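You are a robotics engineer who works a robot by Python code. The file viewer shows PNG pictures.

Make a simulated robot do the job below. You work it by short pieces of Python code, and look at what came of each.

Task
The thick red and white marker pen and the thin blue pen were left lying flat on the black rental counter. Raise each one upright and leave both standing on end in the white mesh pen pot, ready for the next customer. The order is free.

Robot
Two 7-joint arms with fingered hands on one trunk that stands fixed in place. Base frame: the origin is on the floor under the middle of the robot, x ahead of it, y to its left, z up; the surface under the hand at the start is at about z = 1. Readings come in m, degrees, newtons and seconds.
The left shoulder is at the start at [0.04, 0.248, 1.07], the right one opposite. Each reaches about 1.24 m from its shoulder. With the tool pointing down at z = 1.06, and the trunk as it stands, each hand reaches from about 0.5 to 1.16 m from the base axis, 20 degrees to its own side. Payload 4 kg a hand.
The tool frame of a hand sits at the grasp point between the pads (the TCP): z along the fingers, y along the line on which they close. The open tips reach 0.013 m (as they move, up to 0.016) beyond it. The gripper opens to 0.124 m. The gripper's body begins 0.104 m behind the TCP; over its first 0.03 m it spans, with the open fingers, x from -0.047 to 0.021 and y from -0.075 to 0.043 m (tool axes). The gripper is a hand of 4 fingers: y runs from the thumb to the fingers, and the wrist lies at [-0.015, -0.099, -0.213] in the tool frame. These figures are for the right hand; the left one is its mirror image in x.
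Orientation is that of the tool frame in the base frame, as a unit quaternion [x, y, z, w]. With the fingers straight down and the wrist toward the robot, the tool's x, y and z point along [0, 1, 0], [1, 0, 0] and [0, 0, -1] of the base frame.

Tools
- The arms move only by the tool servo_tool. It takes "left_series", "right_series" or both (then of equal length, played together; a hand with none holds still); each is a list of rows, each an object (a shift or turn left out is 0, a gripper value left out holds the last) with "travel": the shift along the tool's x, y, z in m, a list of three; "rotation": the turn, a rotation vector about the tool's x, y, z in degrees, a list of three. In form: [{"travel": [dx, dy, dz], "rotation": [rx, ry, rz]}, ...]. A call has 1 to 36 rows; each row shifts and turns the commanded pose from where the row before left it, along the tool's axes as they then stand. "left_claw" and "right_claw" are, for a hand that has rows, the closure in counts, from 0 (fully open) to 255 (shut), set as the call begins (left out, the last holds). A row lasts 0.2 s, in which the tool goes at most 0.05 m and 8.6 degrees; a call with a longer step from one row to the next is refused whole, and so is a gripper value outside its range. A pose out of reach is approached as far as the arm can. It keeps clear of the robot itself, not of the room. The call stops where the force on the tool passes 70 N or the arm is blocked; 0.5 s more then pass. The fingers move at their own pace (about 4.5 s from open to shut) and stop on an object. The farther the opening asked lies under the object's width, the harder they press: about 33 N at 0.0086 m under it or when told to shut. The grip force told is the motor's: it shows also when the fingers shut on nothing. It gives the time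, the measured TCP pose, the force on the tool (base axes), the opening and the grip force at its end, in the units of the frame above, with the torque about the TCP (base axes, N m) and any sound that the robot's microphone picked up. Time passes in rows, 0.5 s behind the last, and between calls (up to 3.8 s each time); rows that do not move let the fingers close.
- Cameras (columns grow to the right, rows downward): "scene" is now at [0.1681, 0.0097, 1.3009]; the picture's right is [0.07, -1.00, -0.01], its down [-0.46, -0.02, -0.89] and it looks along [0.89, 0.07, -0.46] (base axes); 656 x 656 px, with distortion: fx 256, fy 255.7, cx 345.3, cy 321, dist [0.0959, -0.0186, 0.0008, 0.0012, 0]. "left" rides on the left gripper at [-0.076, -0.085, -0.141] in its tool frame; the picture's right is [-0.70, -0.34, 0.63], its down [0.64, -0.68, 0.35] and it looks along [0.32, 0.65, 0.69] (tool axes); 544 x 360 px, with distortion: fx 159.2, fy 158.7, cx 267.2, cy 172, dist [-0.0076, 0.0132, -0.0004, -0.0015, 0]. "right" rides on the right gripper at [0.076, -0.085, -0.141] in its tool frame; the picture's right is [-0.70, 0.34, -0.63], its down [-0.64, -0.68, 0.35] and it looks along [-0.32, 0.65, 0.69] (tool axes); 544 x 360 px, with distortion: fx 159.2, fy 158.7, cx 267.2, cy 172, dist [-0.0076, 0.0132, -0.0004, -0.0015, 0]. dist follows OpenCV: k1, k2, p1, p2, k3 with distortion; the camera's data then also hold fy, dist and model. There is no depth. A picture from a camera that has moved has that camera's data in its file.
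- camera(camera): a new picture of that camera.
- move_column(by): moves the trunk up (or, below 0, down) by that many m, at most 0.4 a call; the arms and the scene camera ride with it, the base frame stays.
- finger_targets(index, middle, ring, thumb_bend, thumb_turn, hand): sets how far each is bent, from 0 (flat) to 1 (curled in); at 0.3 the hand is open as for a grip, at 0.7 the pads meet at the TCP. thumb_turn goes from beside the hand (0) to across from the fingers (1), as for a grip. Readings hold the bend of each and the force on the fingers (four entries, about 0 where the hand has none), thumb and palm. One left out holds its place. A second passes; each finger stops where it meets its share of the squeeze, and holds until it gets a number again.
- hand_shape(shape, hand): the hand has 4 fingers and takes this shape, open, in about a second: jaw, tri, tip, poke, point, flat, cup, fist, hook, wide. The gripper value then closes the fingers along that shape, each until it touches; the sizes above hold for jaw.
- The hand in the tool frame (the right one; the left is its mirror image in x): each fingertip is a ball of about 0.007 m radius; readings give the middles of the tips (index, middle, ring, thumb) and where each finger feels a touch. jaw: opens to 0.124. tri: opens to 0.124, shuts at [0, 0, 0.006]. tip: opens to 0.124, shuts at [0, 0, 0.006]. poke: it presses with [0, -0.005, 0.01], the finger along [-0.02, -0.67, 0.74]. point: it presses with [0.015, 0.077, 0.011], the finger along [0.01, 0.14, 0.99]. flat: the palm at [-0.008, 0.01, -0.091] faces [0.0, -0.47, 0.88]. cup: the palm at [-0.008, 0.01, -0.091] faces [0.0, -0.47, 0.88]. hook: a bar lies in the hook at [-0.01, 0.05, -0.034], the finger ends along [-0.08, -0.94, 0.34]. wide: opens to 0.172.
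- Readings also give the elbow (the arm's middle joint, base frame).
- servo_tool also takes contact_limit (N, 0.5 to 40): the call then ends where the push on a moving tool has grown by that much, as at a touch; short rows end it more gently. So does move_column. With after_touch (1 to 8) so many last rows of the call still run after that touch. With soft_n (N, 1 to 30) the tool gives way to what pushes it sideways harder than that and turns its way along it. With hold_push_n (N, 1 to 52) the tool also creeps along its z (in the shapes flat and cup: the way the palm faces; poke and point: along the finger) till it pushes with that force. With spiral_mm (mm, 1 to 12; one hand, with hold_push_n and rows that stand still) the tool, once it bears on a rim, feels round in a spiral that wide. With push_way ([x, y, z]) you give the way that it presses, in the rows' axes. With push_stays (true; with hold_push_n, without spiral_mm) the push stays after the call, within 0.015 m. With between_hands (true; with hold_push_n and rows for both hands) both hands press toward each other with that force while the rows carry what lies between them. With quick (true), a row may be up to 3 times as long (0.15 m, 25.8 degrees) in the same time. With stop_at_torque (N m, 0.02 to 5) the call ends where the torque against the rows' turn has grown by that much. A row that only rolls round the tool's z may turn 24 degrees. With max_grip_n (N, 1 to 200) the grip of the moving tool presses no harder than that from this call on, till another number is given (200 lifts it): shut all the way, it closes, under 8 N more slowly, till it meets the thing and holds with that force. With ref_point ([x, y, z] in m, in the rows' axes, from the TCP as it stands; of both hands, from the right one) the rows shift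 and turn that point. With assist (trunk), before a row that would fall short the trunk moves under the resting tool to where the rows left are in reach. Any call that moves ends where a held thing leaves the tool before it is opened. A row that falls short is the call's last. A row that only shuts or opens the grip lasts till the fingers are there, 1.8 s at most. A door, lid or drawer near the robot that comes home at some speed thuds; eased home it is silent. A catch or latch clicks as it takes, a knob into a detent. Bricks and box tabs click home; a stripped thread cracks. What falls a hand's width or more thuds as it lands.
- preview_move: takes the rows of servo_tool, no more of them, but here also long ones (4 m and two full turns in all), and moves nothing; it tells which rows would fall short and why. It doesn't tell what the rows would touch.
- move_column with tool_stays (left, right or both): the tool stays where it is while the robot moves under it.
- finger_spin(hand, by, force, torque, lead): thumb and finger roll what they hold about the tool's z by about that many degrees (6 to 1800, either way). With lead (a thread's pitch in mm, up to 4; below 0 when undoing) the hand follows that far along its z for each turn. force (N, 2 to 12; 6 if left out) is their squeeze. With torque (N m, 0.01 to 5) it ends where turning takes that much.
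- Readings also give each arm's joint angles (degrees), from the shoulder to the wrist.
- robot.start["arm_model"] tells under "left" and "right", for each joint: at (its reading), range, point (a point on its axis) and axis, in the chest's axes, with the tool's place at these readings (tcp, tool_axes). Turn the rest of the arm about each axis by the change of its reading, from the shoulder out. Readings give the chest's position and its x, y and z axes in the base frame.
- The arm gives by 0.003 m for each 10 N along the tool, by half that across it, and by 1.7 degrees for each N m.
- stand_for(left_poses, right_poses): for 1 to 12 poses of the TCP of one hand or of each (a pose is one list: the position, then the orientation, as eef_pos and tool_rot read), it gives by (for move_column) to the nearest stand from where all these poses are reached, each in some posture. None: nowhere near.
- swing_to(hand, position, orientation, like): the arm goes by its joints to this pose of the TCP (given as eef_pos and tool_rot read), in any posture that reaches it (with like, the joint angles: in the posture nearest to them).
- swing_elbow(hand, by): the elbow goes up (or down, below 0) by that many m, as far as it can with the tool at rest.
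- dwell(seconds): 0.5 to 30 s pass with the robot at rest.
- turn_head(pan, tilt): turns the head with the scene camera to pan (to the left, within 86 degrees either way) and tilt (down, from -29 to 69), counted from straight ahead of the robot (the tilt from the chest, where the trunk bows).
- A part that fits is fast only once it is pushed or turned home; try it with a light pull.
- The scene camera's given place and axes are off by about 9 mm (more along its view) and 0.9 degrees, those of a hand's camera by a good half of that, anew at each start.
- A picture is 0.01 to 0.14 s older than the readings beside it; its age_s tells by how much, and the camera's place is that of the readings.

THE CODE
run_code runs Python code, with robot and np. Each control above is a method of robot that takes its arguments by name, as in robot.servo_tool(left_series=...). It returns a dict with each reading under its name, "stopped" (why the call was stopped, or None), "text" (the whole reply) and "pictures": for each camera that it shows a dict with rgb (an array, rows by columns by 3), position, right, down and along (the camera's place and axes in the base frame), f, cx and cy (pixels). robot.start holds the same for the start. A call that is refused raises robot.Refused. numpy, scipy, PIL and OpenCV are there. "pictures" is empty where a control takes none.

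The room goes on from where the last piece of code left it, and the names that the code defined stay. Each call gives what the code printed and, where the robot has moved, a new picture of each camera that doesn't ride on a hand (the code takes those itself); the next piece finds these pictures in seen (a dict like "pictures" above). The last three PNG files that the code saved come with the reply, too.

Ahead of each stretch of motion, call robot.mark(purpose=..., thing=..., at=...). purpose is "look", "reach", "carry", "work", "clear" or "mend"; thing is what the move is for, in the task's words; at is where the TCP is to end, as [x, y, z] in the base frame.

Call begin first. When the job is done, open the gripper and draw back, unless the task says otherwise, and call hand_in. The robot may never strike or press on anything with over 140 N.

Request:
begin()

```text
The code runs in /workdir/runs/start0.
time: 0.0
left_eef_pos: [0.6869, 0.4375, 1.2828]
left_tool_rot: [0.707, 0.707, -0.002, 0.0]
left_force: [0.3, 0.1, 0.1]
left_ft_torque: [0.0, -0.04, 0.03]
left_opening: 0.1236
left_grip_force: 0.1
left_shape: jaw
left_bend: [0.3, 0.3, 0.3, 0.3, 0.98]
left_finger forces: [0.1, 0.1, 0.0, 0.1, 0.0, 0.1]
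left_fingertips: [[-0.0081, 0.0701, 0.0042], [0.0084, 0.0684, 0.0055], [0.0268, 0.0705, 0.0], [0.0, -0.0686, 0.0009]]
left_joint angles: [99.3, 51.1, -35.3, 96.6, 68.9, -115.6, 29.9]
left_elbow: [0.382, 0.6417, 1.106]
right_eef_pos: [0.8917, -0.1349, 1.2121]
right_tool_rot: [0.707, 0.707, -0.001, 0.0]
right_force: [0.9, -0.1, -0.4]
right_ft_torque: [0.05, 0.01, 0.03]
right_opening: 0.1236
right_grip_force: 0.0
right_shape: jaw
right_bend: [0.3, 0.3, 0.3, 0.3, 0.98]
right_finger forces: [0.0, 0.0, 0.1, 0.0, 0.0, 0.0]
right_fingertips: [[0.0082, 0.0694, 0.005], [-0.0092, 0.0701, 0.0056], [-0.0268, 0.0699, 0.0006], [0.0002, -0.0692, 0.0009]]
right_joint angles: [111.8, 27.5, -68.8, 75.8, -112.6, 93.7, -136.4]
right_elbow: [0.5035, -0.4578, 1.1936]
trunk travel left (down, up): [-0.233, 0.245]
chest position: [0.007, 0.0015, 1.0721]
chest axes: [[0.9886, -0.0003, -0.1503], [0.0, 1.0, -0.0017], [0.1503, 0.0017, 0.9886]]
head pan, tilt: [4.1, 18.8]
at 0 s; pictures: scene
```

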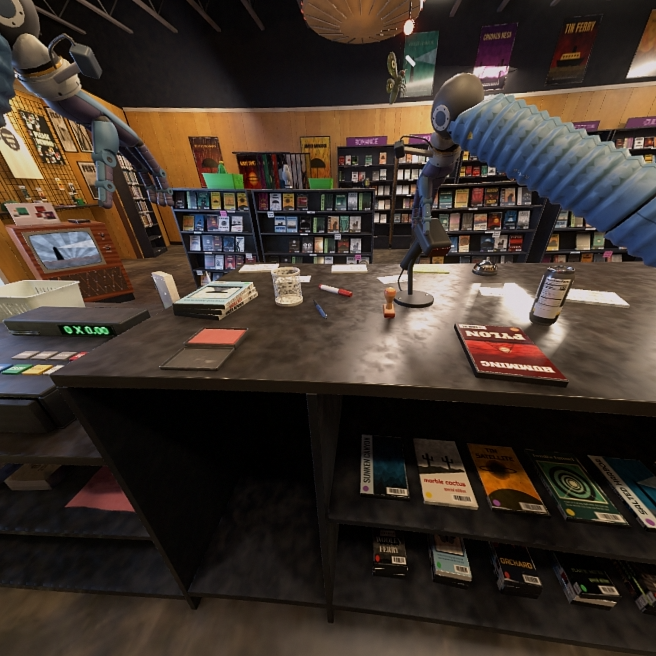

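```python
import numpy as np, cv2, pprint
from PIL import Image
print({k:(v if k not in('pictures',) else None) for k,v in robot.start.items() if k!='text'})
P={}
for c in ['scene','left','right']:
    r=robot.camera(camera=c)
    p=r['pictures'][c]; P[c]=p
    print(c,{k:v for k,v in p.items() if k!='rgb'})
def save(p,name,box=None,s=1):
    im=Image.fromarray(np.array(p['rgb']).astype(np.uint8))
    if box: im=im.crop(box)
    im=im.resize((int(im.width*s),int(im.height*s)),Image.BICUBIC)
    im.save(name)
save(P['scene'],'s.png',(250,240,450,340),6)
save(P['left'],'l.png',None,2)
save(P['right'],'r.png',None,2)
```

```text
{'stopped': None, 'time': 0.0, 'left_eef_pos': [0.6869, 0.4375, 1.2828], 'left_tool_rot': [0.707, 0.707, -0.002, 0.0], 'left_force': [0.3, 0.1, 0.1], 'left_ft_torque': [0.0, -0.04, 0.03], 'left_opening': 0.1236, 'left_grip_force': 0.1, 'left_shape': 'jaw', 'left_bend': [0.3, 0.3, 0.3, 0.3, 0.98], 'left_finger forces': [0.1, 0.1, 0.0, 0.1, 0.0, 0.1], 'left_fingertips': [[-0.0081, 0.0701, 0.0042], [0.0084, 0.0684, 0.0055], [0.0268, 0.0705, 0.0], [0.0, -0.0686, 0.0009]], 'left_joint angles': [99.3, 51.1, -35.3, 96.6, 68.9, -115.6, 29.9], 'left_elbow': [0.382, 0.6417, 1.106], 'right_eef_pos': [0.8917, -0.1349, 1.2121], 'right_tool_rot': [0.707, 0.707, -0.001, 0.0], 'right_force': [0.9, -0.1, -0.4], 'right_ft_torque': [0.05, 0.01, 0.03], 'right_opening': 0.1236, 'right_grip_force': 0.0, 'right_shape': 'jaw', 'right_bend': [0.3, 0.3, 0.3, 0.3, 0.98], 'right_finger forces': [0.0, 0.0, 0.1, 0.0, 0.0, 0.0], 'right_fingertips': [[0.0082, 0.0694, 0.005], [-0.0092, 0.0701, 0.0056], [-0.0268, 0.0699, 0.0006], [0.0002, -0.0692, 0.0009]], 'right_joint angles': [111.8, 27.5, -68.8, 75.8, -112.6, 93.7, -136.4], 'right_elbow': [0.5035, -0.4578, 1.1936], 'trunk travel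 left (down, up)': [-0.233, 0.245], 'chest position': [0.007, 0.0015, 1.0721], 'chest axes': [[0.9886, -0.0003, -0.1503], [0.0, 1.0, -0.0017], [0.1503, 0.0017, 0.9886]], 'head pan, tilt': [4.1, 18.8], 'pictures': None, 'arm_model': {'left': {'at': [99.25, 51.13, -35.27, 96.62, 68.91, -115.62, 29.88], 'range': [[-66.0, 170.0], [-23.0, 147.0], [-147.0, 147.0], [2.0, 144.0], [-164.0, 164.0], [-115.0, 115.0], [-172.0, 172.0]], 'point': [[0.033, 0.1609, 0.0015], [0.0329, 0.2462, 0.0017], [0.1294, 0.3677, 0.0182], [0.3658, 0.6378, 0.089], [0.4254, 0.5952, 0.2289], [0.5017, 0.448, 0.51], [0.5412, 0.4481, 0.4718]], 'axis': [[0.0003, -1.0, -0.0017], [-0.167, -0.0017, 0.986], [-0.6185, -0.7786, -0.1061], [0.7233, -0.5114, -0.464], [-0.2336, 0.4511, -0.8614], [-0.3459, -0.8665, -0.36], [-0.7184, -0.0022, 0.6956]], 'slides': [False, False, False, False, False, False, False], 'tcp': [0.6326, 0.4335, 0.3147], 'tool_axes': [[-0.0007, 1.0, 0.0024], [0.9879, 0.0003, 0.1551], [0.1551, 0.0025, -0.9879]]}, 'right': {'at': [111.83, 27.54, -68.84, 75.79, -112.63, 93.71, -136.38], 'range': [[-66.0, 170.0], [-23.0, 147.0], [-147.0, 147.0], [2.0, 144.0], [-164.0, 164.0], [-115.0, 115.0], [-172.0, 172.0]], 'point': [[0.033, -0.1646, 0.001], [0.0331, -0.2499, 0.0008], [0.1612, -0.3221, 0.053], [0.4696, -0.4603, 0.1928], [0.5665, -0.3786, 0.287], [0.7154, -0.1543, 0.4716], [0.7549, -0.1542, 0.4333]], 'axis': [[0.0003, -1.0, -0.0017], [0.3777, 0.0017, -0.9259], [0.8211, -0.4628, 0.3341], [-0.5067, -0.3216, 0.7999], [0.4562, 0.6872, 0.5653], [-0.4802, 0.725, -0.4938], [0.7181, 0.0016, -0.6959]], 'slides': [False, False, False, False, False, False, False], 'tcp': [0.8462, -0.1388, 0.2763], 'tool_axes': [[-0.0001, 1.0, 0.0023], [0.988, -0.0003, 0.1547], [0.1547, 0.0023, -0.988]]}}}
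scene {'position': array([0.1681, 0.0097, 1.3009]), 'right': array([ 0.0707, -0.9975, -0.009 ]), 'down': array([-0.4601, -0.0246, -0.8875]), 'along': array([ 0.885 ,  0.0669, -0.4607]), 'f': 256.0, 'cx': 345.3, 'cy': 321.0, 'fy': 255.7, 'dist': array([ 0.0959, -0.0186,  0.0008,  0.0012,  0.    ]), 'model': 'radial', 'age_s': 0.039}
left {'position': array([0.6045, 0.361 , 1.4224]), 'right': array([-0.3371, -0.6973, -0.6326]), 'down': array([-0.6818,  0.6442, -0.3467]), 'along': array([ 0.6493,  0.3144, -0.6925]), 'f': 159.2, 'cx': 267.2, 'cy': 172.0, 'fy': 158.7, 'dist': array([-0.0076,  0.0132, -0.0004, -0.0015,  0.    ]), 'model': 'radial', 'age_s': 0.026}
right {'position': array([ 0.8089, -0.0579,  1.3527]), 'right': array([ 0.3377, -0.6955,  0.6342]), 'down': array([-0.6835, -0.6444, -0.3429]), 'along': array([ 0.6472, -0.3177, -0.693 ]), 'f': 159.2, 'cx': 267.2, 'cy': 172.0, 'fy': 158.7, 'dist': array([-0.0076,  0.0132, -0.0004, -0.0015,  0.    ]), 'model': 'radial', 'age_s': 0.052}
at 0 s; pictures: s.png, l.png, r.png
```

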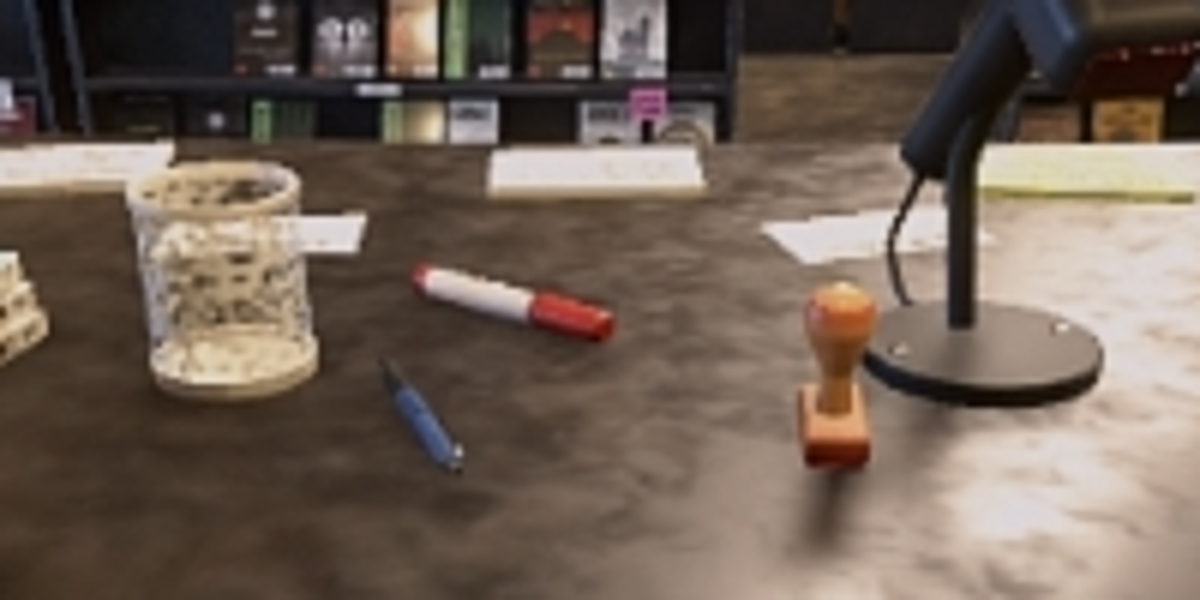

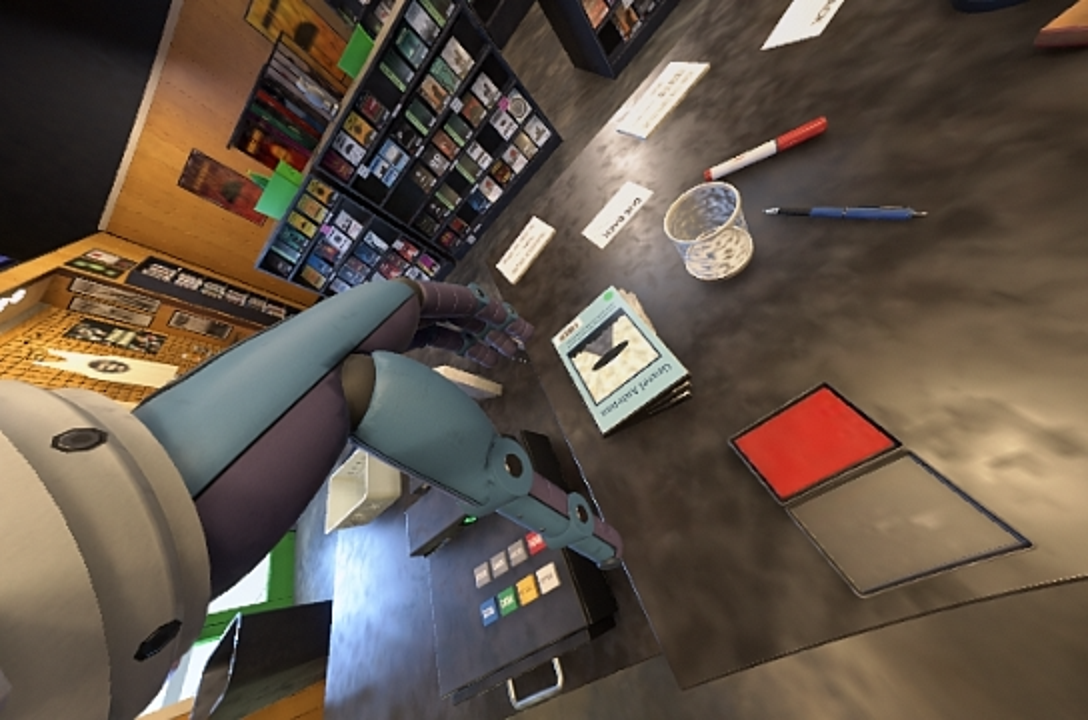

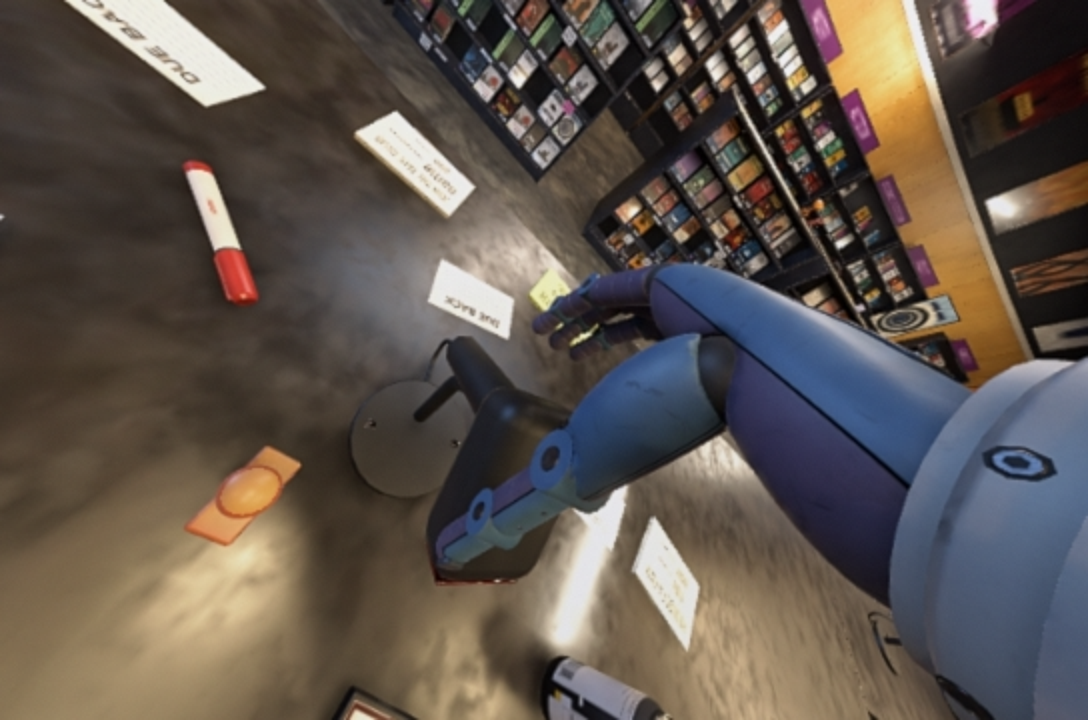

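```python
def crop(p,name,box,s):
    im=Image.fromarray(np.array(p['rgb']).astype(np.uint8)).crop(box)
    im=im.resize((im.width*s,im.height*s),Image.BICUBIC); im.save(name)
crop(P['left'],'l.png',(320,40,480,150),8)
crop(P['right'],'r.png',(0,60,160,170),8)
crop(P['scene'],'s.png',(265,255,365,330),12)
```

```text
at 0 s; pictures: l.png, r.png, s.png
```

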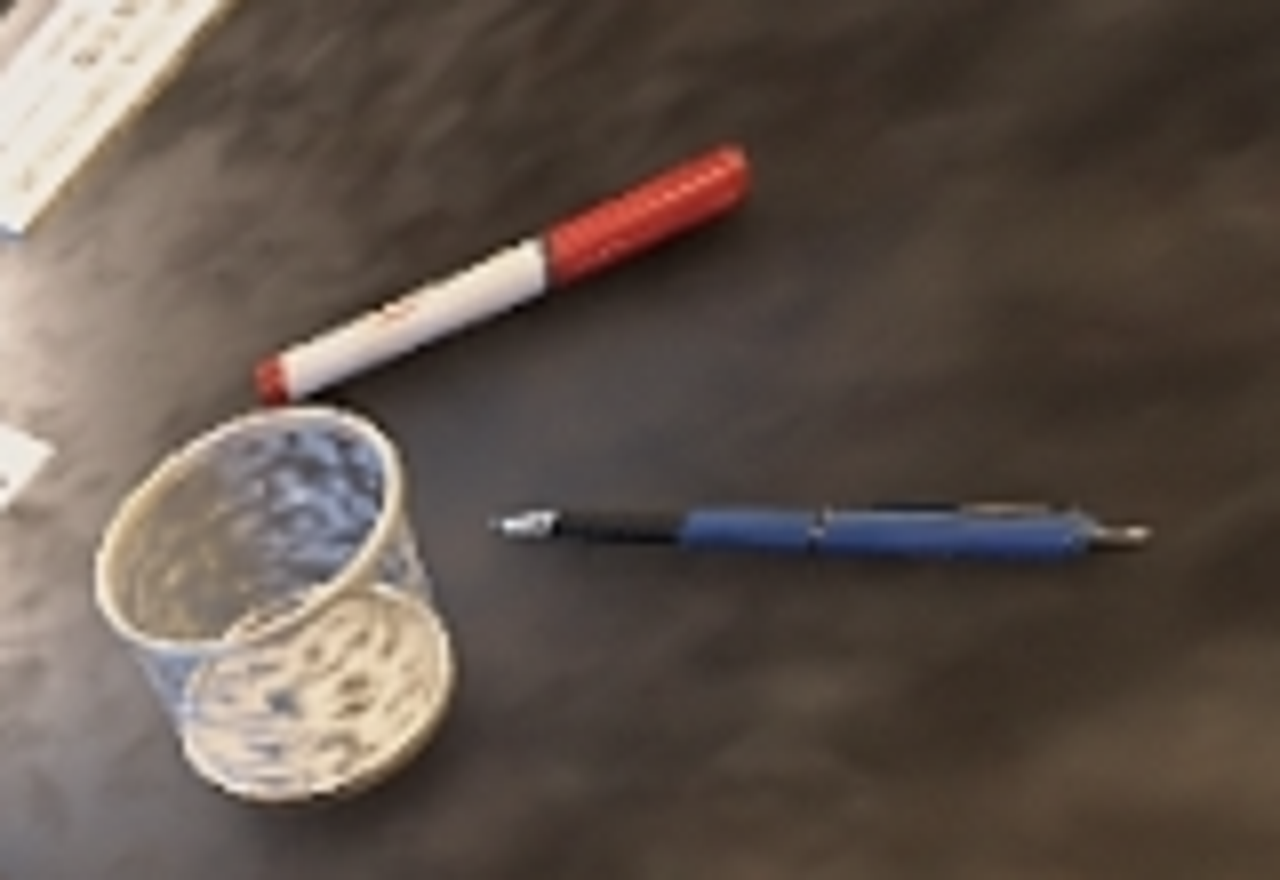

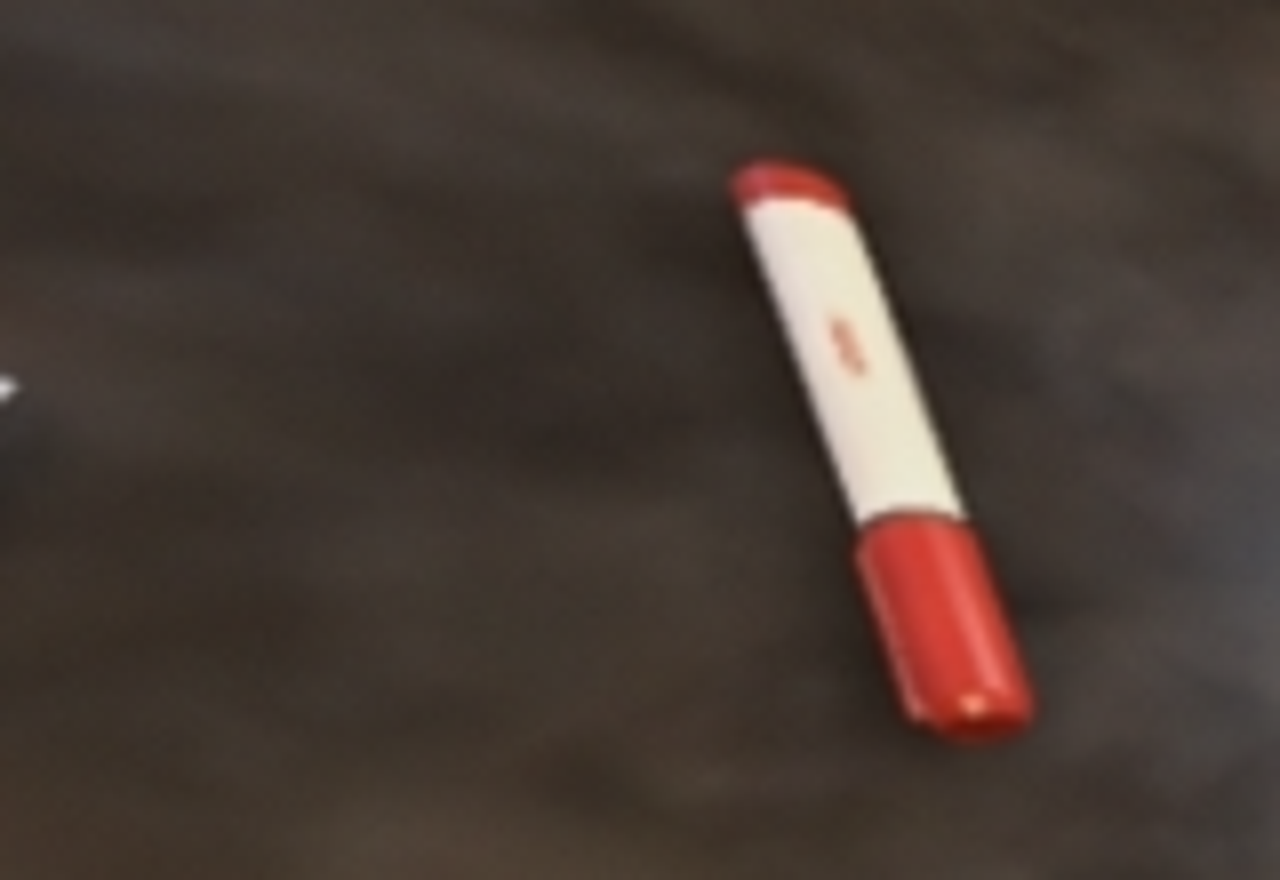

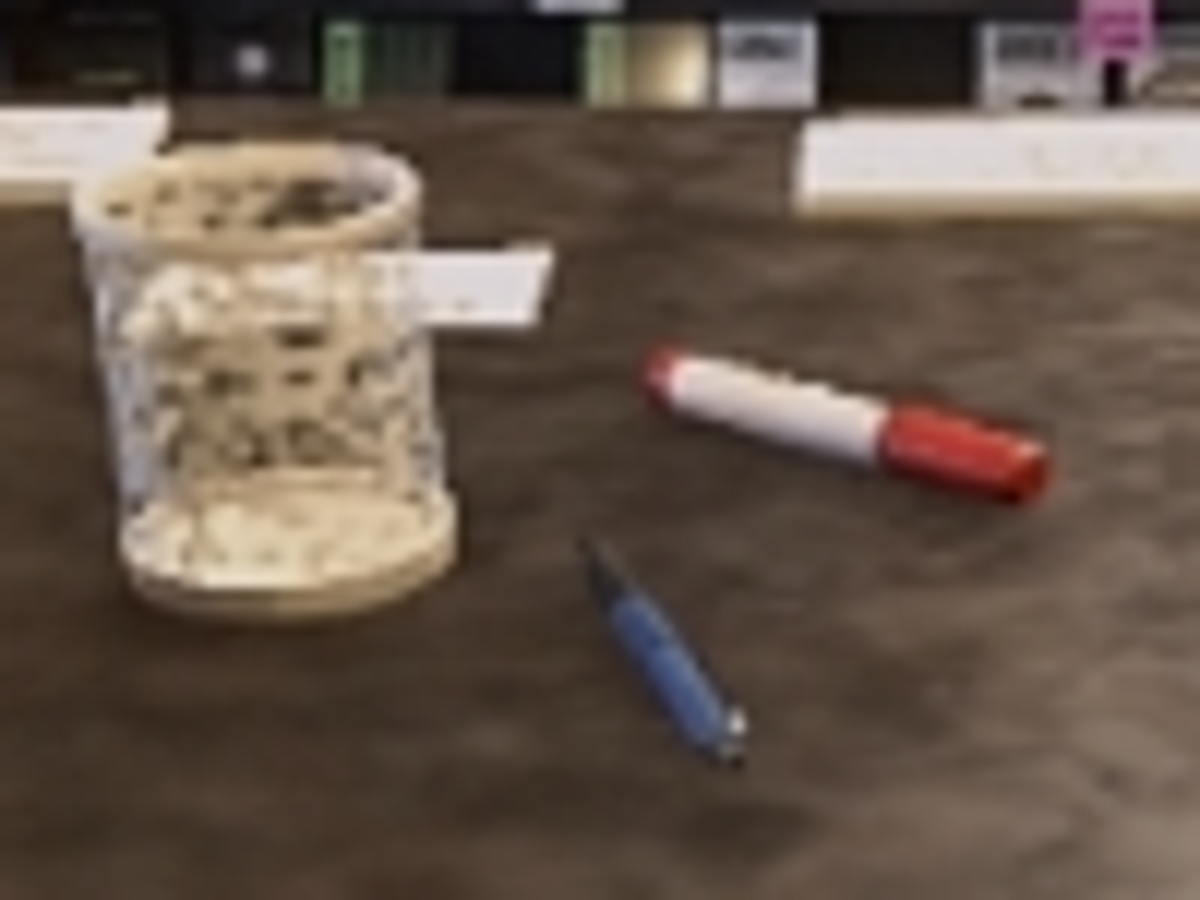

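```python
def Kd(p): return np.array([[p['f'],0,p['cx']],[0,p['fy'],p['cy']],[0,0,1.]]), np.array(p['dist'],float)
def Rc(p): return np.array([p['right'],p['down'],p['along']]).T
def ray(p,uv):
    K,d=Kd(p)
    n=cv2.undistortPointsIter(np.array([[uv]],float),K,d,None,None,(3,100,1e-9))[0,0]
    v=Rc(p)@np.array([n[0],n[1],1]); return np.array(p['position']),v/np.linalg.norm(v)
def proj(p,X):
    K,d=Kd(p); X=np.atleast_2d(X).astype(float)
    Xc=(X-p['position'])@Rc(p)
    return cv2.projectPoints(Xc,np.zeros(3),np.zeros(3),K,d)[0][:,0]
def onz(p,uv,z):
    o,v=ray(p,uv); return o+v*(z-o[2])/v[2]
def tri(obs):
    A=np.zeros((3,3));b=np.zeros(3)
    for p,uv in obs:
        o,v=ray(p,uv);M=np.eye(3)-np.outer(v,v);A+=M;b+=M@o
    X=np.linalg.solve(A,b)
    return X,[np.round(proj(p,X)[0]-uv,1) for p,uv in obs]
np.set_printoptions(precision=4,suppress=True)
def z2(box,s): return lambda x,y:(box[0]+x/s-.5,box[1]+y/s-.5)
L=z2((320,40),8);R_=z2((0,60),8);S=z2((265,255),12)
L2=z2((0,0),2);S6=z2((250,240),6)
l,r,s=P['left'],P['right'],P['scene']
F={'m_tail':[(l,L(262,385)),(r,R_(785,175)),(s,S(652,375))],
'm_mid':[(l,L(548,262)),(r,R_(912,522)),(s,S(885,435))],
'm_cap':[(l,L(745,170)),(r,R_(978,722)),(s,S(1038,472))],
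'p_tip':[(l,L(492,524)),(s,S(585,535))],
'p_blue0':[(l,L(683,528)),(s,S(622,602))],
'p_end':[(l,L(1152,537)),(s,S(738,755))],
'pot_top':[(l,L(250,530)),(s,S(250,195))],
'pot_bot':[(l,L(317,692)),(s,S(288,540))],
'card1a':[(l,L2(653,192)),(r,L2(207,106)),(s,S(538,325))],
'card1b':[(l,L2(628,181)),(r,L2(265,88)),(s,S(555,250))],
'card2a':[(l,L2(761,49)),(r,L2(443,260)),(s,S6(762,225))],
'pad_a':[(l,L2(643,138)),(r,L2(355,135)),(s,S6(488,195))],
'pad_b':[(l,L2(710,65)),(r,L2(447,217)),(s,S6(706,192))],
'stamp_top':[(r,L2(248,492)),(s,S6(842,300))],
}
for k,o in F.items():
    X,e=tri(o);print(k,X,e)
    print('    ',[onz(p,uv,1.0) for p,uv in o])
```

```text
m_tail [1.0102 0.1663 1.0047] [array([-0. ,  1.4]), array([2.8, 3. ]), array([-0.6, -1.6])]
     [array([1.0192, 0.1605, 1.    ]), array([1.0144, 0.1753, 1.    ]), array([1.0066, 0.164 , 1.    ])]
m_mid [0.9609 0.0938 1.0044] [array([-0.2,  1.2]), array([2.1, 2.1]), array([-0.6, -1.2])]
     [array([0.9676, 0.0879, 1.    ]), array([0.9637, 0.1002, 1.    ]), array([0.9614, 0.092 , 1.    ])]
m_cap [0.9336 0.0521 1.0046] [array([0.4, 1.2]), array([3. , 1.8]), array([-1.1, -1.1])]
     [array([0.9409, 0.0462, 1.    ]), array([0.9349, 0.0585, 1.    ]), array([0.9357, 0.0485, 1.    ])]
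p_tip [0.9031 0.1649 0.9932] [array([-0. ,  0.1]), array([ 0.1, -0.1])]
     [array([0.8986, 0.1678, 1.    ]), array([0.8862, 0.1616, 1.    ])]
p_blue0 [0.8532 0.1457 0.9972] [array([-0.2,  0.6]), array([ 0.3, -0.3])]
     [array([0.8526, 0.1458, 1.    ]), array([0.8448, 0.145 , 1.    ])]
p_end [0.7707 0.1063 0.9968] [array([-0.1,  0.2]), array([ 0.1, -0.1])]
     [array([0.7697, 0.1079, 1.    ]), array([0.7638, 0.1055, 1.    ])]
pot_top [0.8931 0.2387 1.0856] [array([-0.1,  0.4]), array([ 0.2, -0.2])]
     [array([0.9675, 0.2065, 1.    ]), array([1.1782, 0.3298, 1.    ])]
pot_bot [0.8937 0.2393 0.995 ] [array([-0.1,  0.7]), array([ 0.5, -0.4])]
     [array([0.8918, 0.239 , 1.    ]), array([0.8788, 0.2362, 1.    ])]
card1a [1.0777 0.218  0.9957] [array([1. , 0.7]), array([4.3, 3.3]), array([-1.7, -1.4])]
     [array([1.0792, 0.2192, 1.    ]), array([1.0738, 0.2218, 1.    ]), array([1.049 , 0.2056, 1.    ])]
card1b [1.1497 0.2258 0.9969] [array([0.7, 0.6]), array([3. , 2.9]), array([-1.5, -1.3])]
     [array([1.1516, 0.2264, 1.    ]), array([1.1472, 0.2303, 1.    ]), array([1.1232, 0.2146, 1.    ])]
card2a [ 1.1438 -0.0369  0.9941] [array([0.1, 1.6]), array([1.4, 1.2]), array([-0.8, -1. ])]
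     [array([ 1.1422, -0.0361,  1.    ]), array([ 1.1379, -0.0326,  1.    ]), array([ 1.113 , -0.0388,  1.    ])]
pad_a [1.2026 0.1511 0.9975] [array([1.2, 1.7]), array([2.6, 1.6]), array([-1.3, -1.7])]
     [array([1.2125, 0.1486, 1.    ]), array([1.1971, 0.1554, 1.    ]), array([1.1711, 0.142 , 1.    ])]
pad_b [1.2116 0.0008 0.9972] [array([0.2, 1.6]), array([1.7, 1.8]), array([-1.2, -1.3])]
     [array([ 1.2156, -0.0022,  1.    ]), array([1.2092, 0.0072, 1.    ]), array([ 1.1835, -0.0039,  1.    ])]
stamp_top [ 0.8151 -0.0582  1.0613] [array([1.3, 0.9]), array([-0.7, -0. ])]
     [array([ 0.8166, -0.056 ,  1.    ]), array([ 0.9801, -0.0778,  1.    ])]
at 0 s; pictures: none, as the robot has not moved
```

```python
from scipy.spatial.transform import Rotation as Rot, Slerp
def Rgrasp(d):  # tool x along d (the end that will go down), fingers down
    x=np.array([d[0],d[1],0.]);x/=np.linalg.norm(x);z=np.array([0,0,-1.]);return Rot.from_matrix(np.array([x,np.cross(z,x),z]).T)
def Rplace(az,pitch,roll=0):
    a,p=np.radians([az,pitch])
    z=np.array([np.cos(a)*np.cos(p),np.sin(a)*np.cos(p),-np.sin(p)]);y=np.array([-np.sin(a),np.cos(a),0]);x=np.cross(y,z)
    return Rot.from_matrix(np.array([x,y,z]).T)*Rot.from_euler('z',roll,degrees=True)
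def rows_from(poses,p0,R0):
    rows=[]
    for p,R in poses:
        rows.append({'travel':[float(v) for v in R0.inv().apply(np.array(p)-p0)],'rotation':[float(v) for v in (R0.inv()*R).as_rotvec(degrees=True)]});p0,R0=np.array(p),R
    return rows
st=robot.start
p0=np.array(st['left_eef_pos']);R0=Rot.from_quat(st['left_tool_rot'])
Rm=Rgrasp([0.557,0.83]);Rp=Rgrasp([0.915,0.40])
gm=np.array([0.948,0.073,1.01]);gp=np.array([0.80,0.12,1.01]);pot=np.array([0.893,0.239,0.995])
for az in(-20,-45,-70):
    Rq=Rplace(az,15)
    poses=[(gm+[0,0,.1],Rm),(gm,Rm),(gm+[0,0,.1],Rm),(pot+[0,0,.24],Rq),(pot+[0,0,.125],Rq),(pot+[0,0,.2],Rq),(gp+[0,0,.1],Rp),(gp,Rp)]
    print(az,robot.preview_move(left_series=rows_from(poses,p0,R0))['text'])
    print(robot.stand_for(left_poses=[list(map(float,list(p)+list(R.as_quat()))) for p,R in poses])['text'])
# surroundings
for n,uv in {'edge L':(52,375),'edge R':(650,398),'books':(215,318),'ink':(190,368),'scanner':(414,300)}.items(): print(n,onz(s,uv,0.995))
print(tri([(l,L2(604,433)),(s,(173,304))]),tri([(l,L2(690,375)),(s,(224,305))]),tri([(l,L2(612,286)),(s,(252,282))]))
crop(s,'s.png',(0,220,330,440),4)
```

```text
-20 every row is in reach
left fingertips at the last pose, as now bent (base frame): [[0.82, 0.054, 1.006], [0.836, 0.061, 1.006], [0.852, 0.066, 1.011], [0.772, 0.183, 1.01]]
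by: 0.0
-45 every row is in reach
left fingertips at the last pose, as now bent (base frame): [[0.82, 0.054, 1.006], [0.836, 0.06, 1.006], [0.852, 0.066, 1.011], [0.772, 0.183, 1.01]]
by: 0.0
-70 every row is in reach
left fingertips at the last pose, as now bent (base frame): [[0.82, 0.054, 1.006], [0.836, 0.06, 1.006], [0.852, 0.066, 1.011], [0.772, 0.183, 1.01]]
by: 0.0
edge L [0.5219 0.5583 0.995 ]
edge R [ 0.5261 -0.4289  0.995 ]
books [0.7548 0.397  0.995 ]
ink [0.5481 0.3335 0.995 ]
scanner [ 0.9051 -0.1442  0.995 ]
(array([0.7711, 0.5079, 1.0248]), [array([ 0. , -0.1]), array([-0.2,  0. ])]) (array([0.7664, 0.3734, 1.0271]), [array([ 0.2, -0.7]), array([-0.7,  0.3])]) (array([0.9574, 0.3746, 1.0259]), [array([-0.,  0.]), array([ 0., -0.])])
at 0 s; pictures: scene, s.png
```

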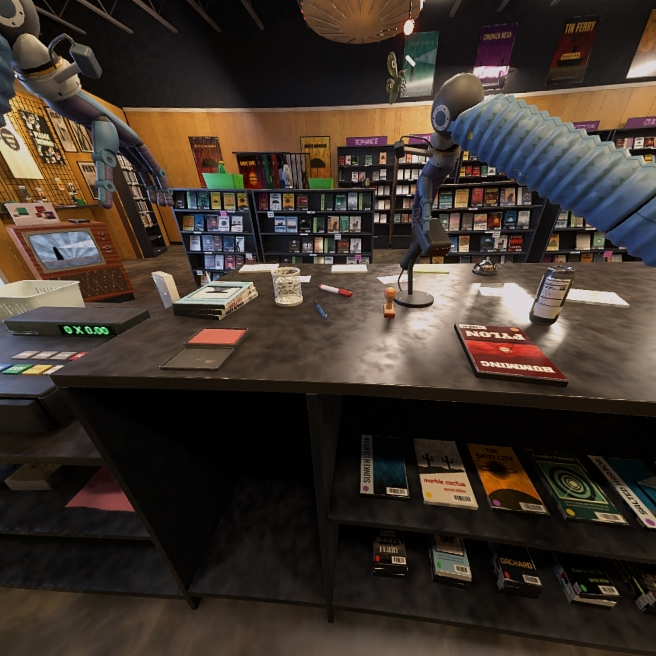

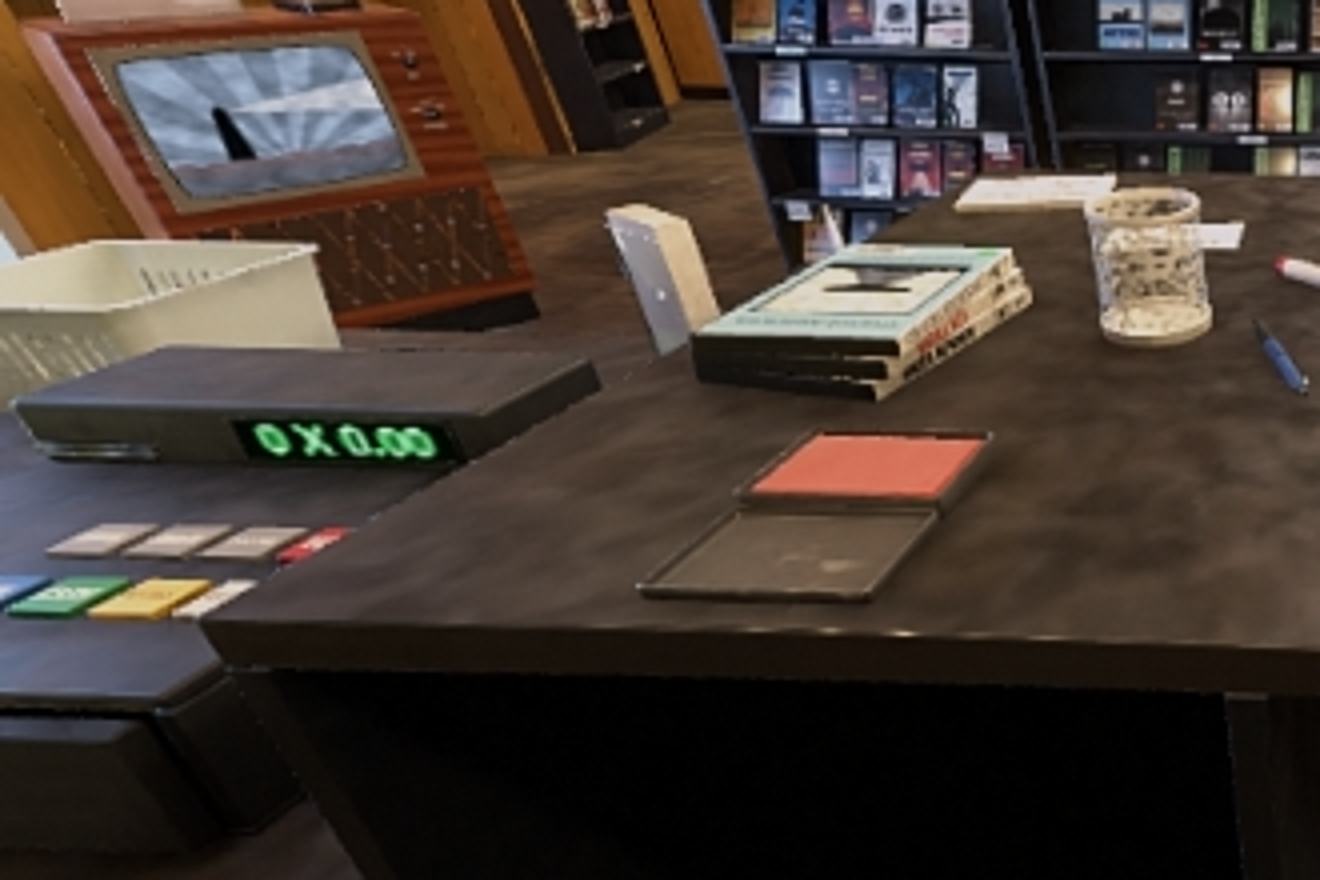

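```python
AM=st['arm_model']['left']
def fk(q,cp=None,ca=None):
    cp=np.array(st['chest position'] if cp is None else cp);C=np.array(st['chest axes'] if ca is None else ca).T
    R=np.eye(3);t=np.zeros(3);pts=[]
    for i in range(7):
        a=np.array(AM['axis'][i]);a/=np.linalg.norm(a);p=np.array(AM['point'][i])
        pts.append(R@p+t)
        Ri=Rot.from_rotvec(a*np.radians(q[i]-AM['at'][i])).as_matrix()
        t=R@(p-Ri@p)+t;R=R@Ri
    tcp=R@np.array(AM['tcp'])+t;T=R@np.array(AM['tool_axes']).T
    return C@tcp+cp,Rot.from_matrix(C@T),np.array(pts)@C.T+cp
rng=np.array(AM['range'])
def ik(q,p,R,cp=None,ca=None):
    q=np.array(q,float)
    for _ in range(30):
        a,B,_p=fk(q,cp,ca);e=np.r_[p-a,0.3*(R*B.inv()).as_rotvec()]
        if np.linalg.norm(e)<1e-4:break
        J=np.zeros((6,7))
        for i in range(7):
            d=q.copy();d[i]+=.01;a2,B2,_p=fk(d,cp,ca);J[:,i]=np.r_[a2-a,0.3*(B2*B.inv()).as_rotvec()]/.01
        q+=J.T@np.linalg.solve(J@J.T+1e-8*np.eye(6),e);q=np.clip(q,rng[:,0],rng[:,1])
    return q
def lerp(pa,Ra,pb,Rb,n):
    sl=Slerp([0,1],Rot.concatenate([Ra,Rb]));return [(pa+(pb-pa)*t,sl(t)) for t in np.arange(1,n+1)/n]
print(fk(st['left_joint angles']))
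for dz in (0,0.15):
  cp=np.array(st['chest position'])+[0,0,dz]
  for az in(-30,-55):
    Rq=Rplace(az,15)
    poses=[(gm+[0,0,.1],Rm),(gm,Rm),(gm+[0,0,.1],Rm),(pot+[0,0,.24],Rq),(pot+[0,0,.125],Rq),(pot+[0,0,.2],Rq),(gp+[0,0,.1],Rp),(gp,Rp)]
    q=np.array(st['left_joint angles']);pa,Ra=p0+[0,0,dz],R0
    print(dz,az)
    for pb,Rb in poses:
        for p,R in lerp(pa,Ra,pb,Rb,8): q=ik(q,p,R,cp)
        pa,Ra=pb,Rb;pts=fk(q,cp)[2]
        print('  ',q.round(0),'elbow',pts[3].round(3),'wrist',pts[5].round(3))
```

```text
(array([0.6798, 0.435 , 1.2878]), Rotation.from_matrix(array([[-0.0003,  1.    ,  0.0055],
                            [ 1.    ,  0.0003,  0.0006],
                            [ 0.0006,  0.0055, -1.    ]])), array([[0.0398, 0.1624, 1.0683],
       [0.0398, 0.2477, 1.0684],
       [0.1377, 0.3691, 1.0701],
       [0.3822, 0.6392, 1.1043],
       [0.4621, 0.5967, 1.2338],
       [0.5796, 0.4499, 1.5004],
       [0.613 , 0.4499, 1.4568]]))
0 -30
   [ 95.  17. -48.  66.  63. -88.   5.] elbow [0.545 0.374 1.06 ] wrist [0.874 0.141 1.323]
   [ 87.  19. -49.  71.  61. -83.   6.] elbow [0.535 0.395 0.996] wrist [0.874 0.141 1.223]
   [ 95.  17. -48.  66.  63. -88.   5.] elbow [0.545 0.374 1.06 ] wrist [0.874 0.141 1.323]
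   [ 72.  27. -24. 107.  11. -86. 112.] elbow [0.474 0.475 0.889] wrist [0.662 0.258 1.276]
   [ 60.  30. -24. 111.   7. -79. 116.] elbow [0.424 0.491 0.813] wrist [0.662 0.258 1.161]
   [ 68.  28. -24. 109.  10. -83. 113.] elbow [0.457 0.481 0.861] wrist [0.662 0.258 1.236]
   [ 92.  32. -50.  87.  91. -90. -13.] elbow [0.498 0.496 1.045] wrist [0.774 0.217 1.323]
   [ 85.  34. -52.  91.  88. -84. -14.] elbow [0.48  0.516 0.987] wrist [0.774 0.217 1.223]
0 -55
   [ 95.  17. -48.  66.  63. -88.   5.] elbow [0.545 0.374 1.06 ] wrist [0.874 0.141 1.323]
   [ 87.  19. -49.  71.  61. -83.   6.] elbow [0.535 0.395 0.996] wrist [0.874 0.141 1.223]
   [ 95.  17. -48.  66.  63. -88.   5.] elbow [0.545 0.374 1.06 ] wrist [0.874 0.141 1.323]
   [ 70.  31. -18. 101.  40. -71.  94.] elbow [0.454 0.507 0.886] wrist [0.692 0.354 1.276]
   [ 58.  32. -17. 105.  37. -63.  94.] elbow [0.404 0.517 0.811] wrist [0.692 0.354 1.161]
   [ 66.  32. -17. 103.  39. -68.  94.] elbow [0.437 0.512 0.859] wrist [0.691 0.354 1.236]
   [ 89.  29. -44.  87.  87. -94. -13.] elbow [0.506 0.476 1.02 ] wrist [0.774 0.217 1.323]
   [ 81.  31. -45.  91.  84. -89. -14.] elbow [0.485 0.496 0.959] wrist [0.774 0.217 1.223]
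0.15 -30
   [ 84.  20. -50.  73.  60. -81.   7.] elbow [0.527 0.402 1.116] wrist [0.874 0.141 1.323]
   [ 77.  21. -52.  74.  57. -75.   7.] elbow [0.51  0.411 1.063] wrist [0.874 0.141 1.223]
   [ 84.  20. -50.  73.  60. -81.   7.] elbow [0.527 0.402 1.116] wrist [0.874 0.141 1.323]
   [ 55.  24. -19. 111.   3. -77. 110.] elbow [0.41  0.45  0.913] wrist [0.662 0.258 1.276]
   [ 44.  25. -19. 111.  -3. -68. 114.] elbow [0.348 0.455 0.853] wrist [0.662 0.258 1.161]
   [ 51.  24. -19. 112.   1. -74. 112.] elbow [0.389 0.453 0.89 ] wrist [0.662 0.258 1.236]
   [ 85.  37. -58.  93.  89. -78. -15.] elbow [0.466 0.535 1.134] wrist [0.774 0.217 1.323]
   [ 78.  38. -60.  94.  85. -72. -17.] elbow [0.448 0.544 1.087] wrist [0.774 0.217 1.223]
0.15 -55
   [ 84.  20. -50.  73.  60. -81.   7.] elbow [0.527 0.402 1.116] wrist [0.874 0.141 1.323]
   [ 77.  21. -52.  74.  57. -75.   7.] elbow [0.51  0.411 1.063] wrist [0.874 0.141 1.223]
   [ 84.  20. -50.  73.  60. -81.   7.] elbow [0.527 0.402 1.116] wrist [0.874 0.141 1.323]
   [ 55.  31. -15. 106.  36. -62.  92.] elbow [0.391 0.505 0.931] wrist [0.692 0.354 1.276]
   [ 44.  30. -14. 106.  33. -52.  90.] elbow [0.335 0.503 0.873] wrist [0.692 0.354 1.161]
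   [ 51.  31. -14. 106.  35. -59.  91.] elbow [0.371 0.505 0.909] wrist [0.691 0.354 1.236]
   [ 79.  34. -49.  93.  84. -84. -15.] elbow [0.471 0.513 1.094] wrist [0.774 0.217 1.323]
   [ 72.  35. -51.  94.  80. -78. -18.] elbow [0.448 0.522 1.045] wrist [0.774 0.217 1.223]
at 0 s; pictures: none, as the robot has not moved
```

```python
def jac(q,cp=None,ca=None):
    a,B,_=fk(q,cp,ca);J=np.zeros((6,7))
    for i in range(7):
        d=np.array(q,float);d[i]+=.01;a2,B2,_p=fk(d,cp,ca);J[:,i]=np.r_[a2-a,0.3*(B2*B.inv()).as_rotvec()]/.01
    return J
def clear(pts):
    X=np.vstack([np.linspace(pts[1],pts[3],30),np.linspace(pts[3],pts[5],30)])
    return np.hypot(np.maximum(0,.515-X[:,0]),np.maximum(0,X[:,2]-.997)).min()
for dz in (0.24,):
  cp=np.array(st['chest position'])+[0,0,dz]
  for az,pt in((-30,15),(-55,15),(-75,15),(-90,15),(-110,15),(-90,25)):
    Rq=Rplace(az,pt)
    poses=[(gm+[0,0,.1],Rm),(gm,Rm),(gm+[0,0,.1],Rm),(pot+[0,0,.24],Rq),(pot+[0,0,.125],Rq),(pot+[0,0,.2],Rq),(gp+[0,0,.1],Rp),(gp,Rp),(gp+[0,0,.1],Rp),(pot+[0,0,.24],Rq),(pot+[0,0,.125],Rq)]
    q=np.array(st['left_joint angles']);pa,Ra=p0+[0,0,dz],R0
    print(dz,az,pt)
    for k,(pb,Rb) in enumerate(poses):
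        for p,R in lerp(pa,Ra,pb,Rb,8): q=ik(q,p,R,cp)
        pa,Ra=pb,Rb;pts=fk(q,cp)[2]
        if k in(1,4,7,10):print('  ',q.round(0),'elbow',pts[3].round(3),'wrist',pts[5].round(3),round(clear(pts),3))
```

```text
0.24 -30 15
   [ 72.  22. -53.  73.  55. -69.   6.] elbow [0.493 0.412 1.11 ] wrist [0.874 0.141 1.223] 0.115
   [ 36.  20. -15. 109.  -8. -60. 112.] elbow [0.298 0.416 0.888] wrist [0.662 0.258 1.161] 0.043
   [ 76.  40. -67.  93.  85. -64. -19.] elbow [0.435 0.553 1.159] wrist [0.774 0.217 1.223] 0.174
   [ 41.  32. -28. 109.  -7. -61. 128.] elbow [0.311 0.511 0.949] wrist [0.662 0.258 1.161] 0.064
0.24 -55 15
   [ 72.  22. -53.  73.  55. -69.   6.] elbow [0.493 0.412 1.11 ] wrist [0.874 0.141 1.223] 0.115
   [ 37.  28. -13. 104.  32. -45.  86.] elbow [0.295 0.488 0.923] wrist [0.692 0.354 1.161] 0.05
   [ 68.  36. -55.  93.  79. -71. -20.] elbow [0.428 0.53  1.106] wrist [0.774 0.217 1.223] 0.131
   [ 40.  36. -22. 104.  30. -41.  97.] elbow [0.295 0.543 0.963] wrist [0.692 0.354 1.161] 0.068
0.24 -75 15
   [ 72.  22. -53.  73.  55. -69.   6.] elbow [0.493 0.412 1.11 ] wrist [0.874 0.141 1.223] 0.115
   [ 42.  33. -15.  94.  70. -44.  55.] elbow [0.317 0.52  0.961] wrist [0.743 0.416 1.161] 0.051
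   [ 63.  33. -47.  93.  74. -77. -22.] elbow [0.423 0.508 1.069] wrist [0.774 0.217 1.223] 0.103
   [ 43.  35. -18.  94.  71. -42.  56.] elbow [0.316 0.537 0.974] wrist [0.743 0.416 1.161] 0.059
0.24 -90 15
   [ 72.  22. -53.  73.  55. -69.   6.] elbow [0.493 0.412 1.11 ] wrist [0.874 0.141 1.223] 0.115
   [ 47.  31. -15.  84.  90. -55.  34.] elbow [0.352 0.506 0.98 ] wrist [0.794 0.449 1.161] 0.046
   [ 61.  31. -44.  93.  72. -79. -22.] elbow [0.421 0.498 1.056] wrist [0.774 0.217 1.223] 0.093
   [ 47.  31. -15.  84.  90. -55.  34.] elbow [0.352 0.505 0.98 ] wrist [0.794 0.449 1.161] 0.046
0.24 -110 15
   [ 72.  22. -53.  73.  55. -69.   6.] elbow [0.493 0.412 1.11 ] wrist [0.874 0.141 1.223] 0.115
   [ 56.  28. -17.  67. 104. -75.  16.] elbow [0.41  0.479 1.024] wrist [0.872 0.47  1.161] 0.056
   [ 61.  31. -43.  93.  72. -79. -23.] elbow [0.42  0.493 1.05 ] wrist [0.774 0.217 1.223] 0.09
   [ 56.  27. -16.  67. 103. -75.  16.] elbow [0.411 0.477 1.023] wrist [0.872 0.47  1.161] 0.055
0.24 -90 25
   [ 72.  22. -53.  73.  55. -69.   6.] elbow [0.493 0.412 1.11 ] wrist [0.874 0.141 1.223] 0.115
   [ 50.  33. -19.  85.  83. -58.  36.] elbow [0.361 0.524 1.005] wrist [0.794 0.439 1.196] 0.07
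   [ 62.  32. -45.  93.  73. -78. -22.] elbow [0.421 0.5   1.059] wrist [0.774 0.217 1.223] 0.096
   [ 50.  33. -19.  85.  83. -58.  36.] elbow [0.361 0.525 1.005] wrist [0.794 0.439 1.196] 0.07
at 0 s; pictures: none, as the robot has not moved
```

```python
robot.mark(purpose='reach',thing='thick red and white marker pen',at=[0.948,0.073,1.01])
def show(r,keys=('stopped','time','left_eef_pos','left_tool_rot','left_force','left_ft_torque','left_opening','left_grip_force','left_bend','left_finger forces','left_fingertips','left_joint angles','left_elbow','chest position')):
    for k in keys: print(k,r.get(k))
cur=robot.move_column(by=0.22,tool_stays='left')
print(cur['text'])
```

```text
time: 4.0
left_eef_pos: [0.6879, 0.4391, 1.281]
left_tool_rot: [0.707, 0.707, -0.002, 0.0]
left_force: [-0.6, -0.5, -1.1]
left_ft_torque: [0.0, 0.0, -0.01]
left_opening: 0.1236
left_grip_force: 0.1
left_shape: jaw
left_bend: [0.3, 0.3, 0.3, 0.3, 0.98]
left_finger forces: [0.0, 0.0, 0.0, 0.1, 0.0, 0.0]
left_fingertips: [[-0.0081, 0.0701, 0.0042], [0.0084, 0.0684, 0.0055], [0.0268, 0.0705, 0.0], [0.0, -0.0686, 0.0009]]
left_joint angles: [68.6, 61.5, -37.4, 109.3, 66.4, -95.4, 34.6]
left_elbow: [0.2723, 0.6948, 1.2254]
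right_eef_pos: [0.8923, -0.134, 1.4319]
right_tool_rot: [0.707, 0.707, 0.0, 0.002]
right_force: [0.3, -0.1, 0.6]
right_ft_torque: [-0.02, 0.0, 0.02]
right_opening: 0.1236
right_grip_force: 0.0
right_shape: jaw
right_bend: [0.3, 0.3, 0.3, 0.3, 0.98]
right_finger forces: [0.0, 0.1, 0.1, 0.0, 0.1, 0.1]
right_fingertips: [[0.0082, 0.0694, 0.005], [-0.0092, 0.0701, 0.0056], [-0.0268, 0.0699, 0.0006], [0.0002, -0.0692, 0.0009]]
right_joint angles: [108.3, 27.0, -78.6, 71.0, -107.1, 86.7, -137.2]
right_elbow: [0.4644, -0.4515, 1.4516]
trunk travel left (down, up): [-0.453, 0.025]
chest position: [-0.023, 0.003, 1.296]
chest axes: [[1.0, 0.0, -0.0074], [0.0, 1.0, -0.002], [0.0074, 0.002, 1.0]]
head pan, tilt: [4.1, 18.8]
at 4 s; pictures: scene
```

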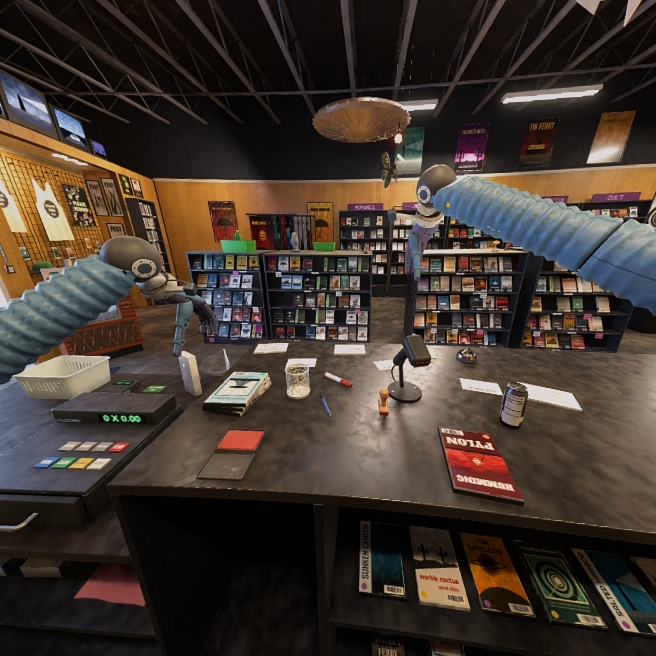

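```python
s1=seen['scene']; l1=robot.camera(camera='left')['pictures']['left']; r1=robot.camera(camera='right')['pictures']['right']
def pose(r): return np.array(r['left_eef_pos']),Rot.from_quat(r['left_tool_rot'])
def bez(C,t):
    C=[np.array(c,float) for c in C]
    while len(C)>1: C=[a*(1-t)+b*t for a,b in zip(C,C[1:])]
    return C[0]
def path(r,ctrl,Rb,vmax=0.045,wmax=8.0,rspan=(0,1),nmin=2):
    pa,Ra=pose(r);sl=Slerp([0,1],Rot.concatenate([Ra,Rb]))
    for n in range(nmin,37):
        u=np.arange(1,n+1)/n;t=0.35*u+0.65*(3*u**2-2*u**3)
        ps=[(bez([pa]+list(ctrl),x),sl(np.clip((x-rspan[0])/(rspan[1]-rspan[0]),0,1))) for x in t]
        rows=rows_from(ps,pa,Ra)
        if max(np.linalg.norm(x['travel']) for x in rows)<=vmax and max(np.linalg.norm(x['rotation']) for x in rows)<=wmax: return rows,ps
    raise Exception('too long')
cur=robot.hand_shape(shape='tri',hand='left')
rows,ps=path(cur,[[0.90,0.09,1.24],[0.946,0.072,1.07]],Rm)
print(len(rows),robot.preview_move(left_series=rows)['text'])
cur=robot.servo_tool(left_series=rows,left_claw=165)
show(cur)
l2=robot.camera(camera='left')['pictures']['left'];c2=cur
save(l2,'l.png',None,2);save(r1,'r.png',None,2)
```

```text
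17 every row is in reach
left fingertips at the last pose, as now bent (base frame): [[0.997, 0.024, 1.067], [1.008, 0.039, 1.067], [0.949, 0.096, 1.137], [0.888, 0.109, 1.071]]
stopped None
time 9.5
left_eef_pos [0.9461, 0.0705, 1.0726]
left_tool_rot [0.883, 0.47, 0.003, 0.001]
left_force [0.8, -0.7, 0.5]
left_ft_torque [0.01, 0.01, -0.02]
left_opening 0.0452
left_grip_force 0.1
left_bend [0.56, 0.56, 0.95, 0.55, 1.0]
left_finger forces [0.0, 0.0, 0.1, 0.0, 0.0, 0.0]
left_fingertips [[-0.0083, 0.0289, 0.0051], [0.0076, 0.0299, 0.0055], [0.0244, -0.0104, -0.0668], [0.0, -0.0302, 0.0062]]
left_joint angles [70.6, 20.7, -54.2, 70.7, 58.0, -71.8, 5.2]
left_elbow [0.4853, 0.4068, 1.1535]
chest position [-0.0209, -0.0013, 1.2966]
at 10 s; pictures: scene, l.png, r.png
```

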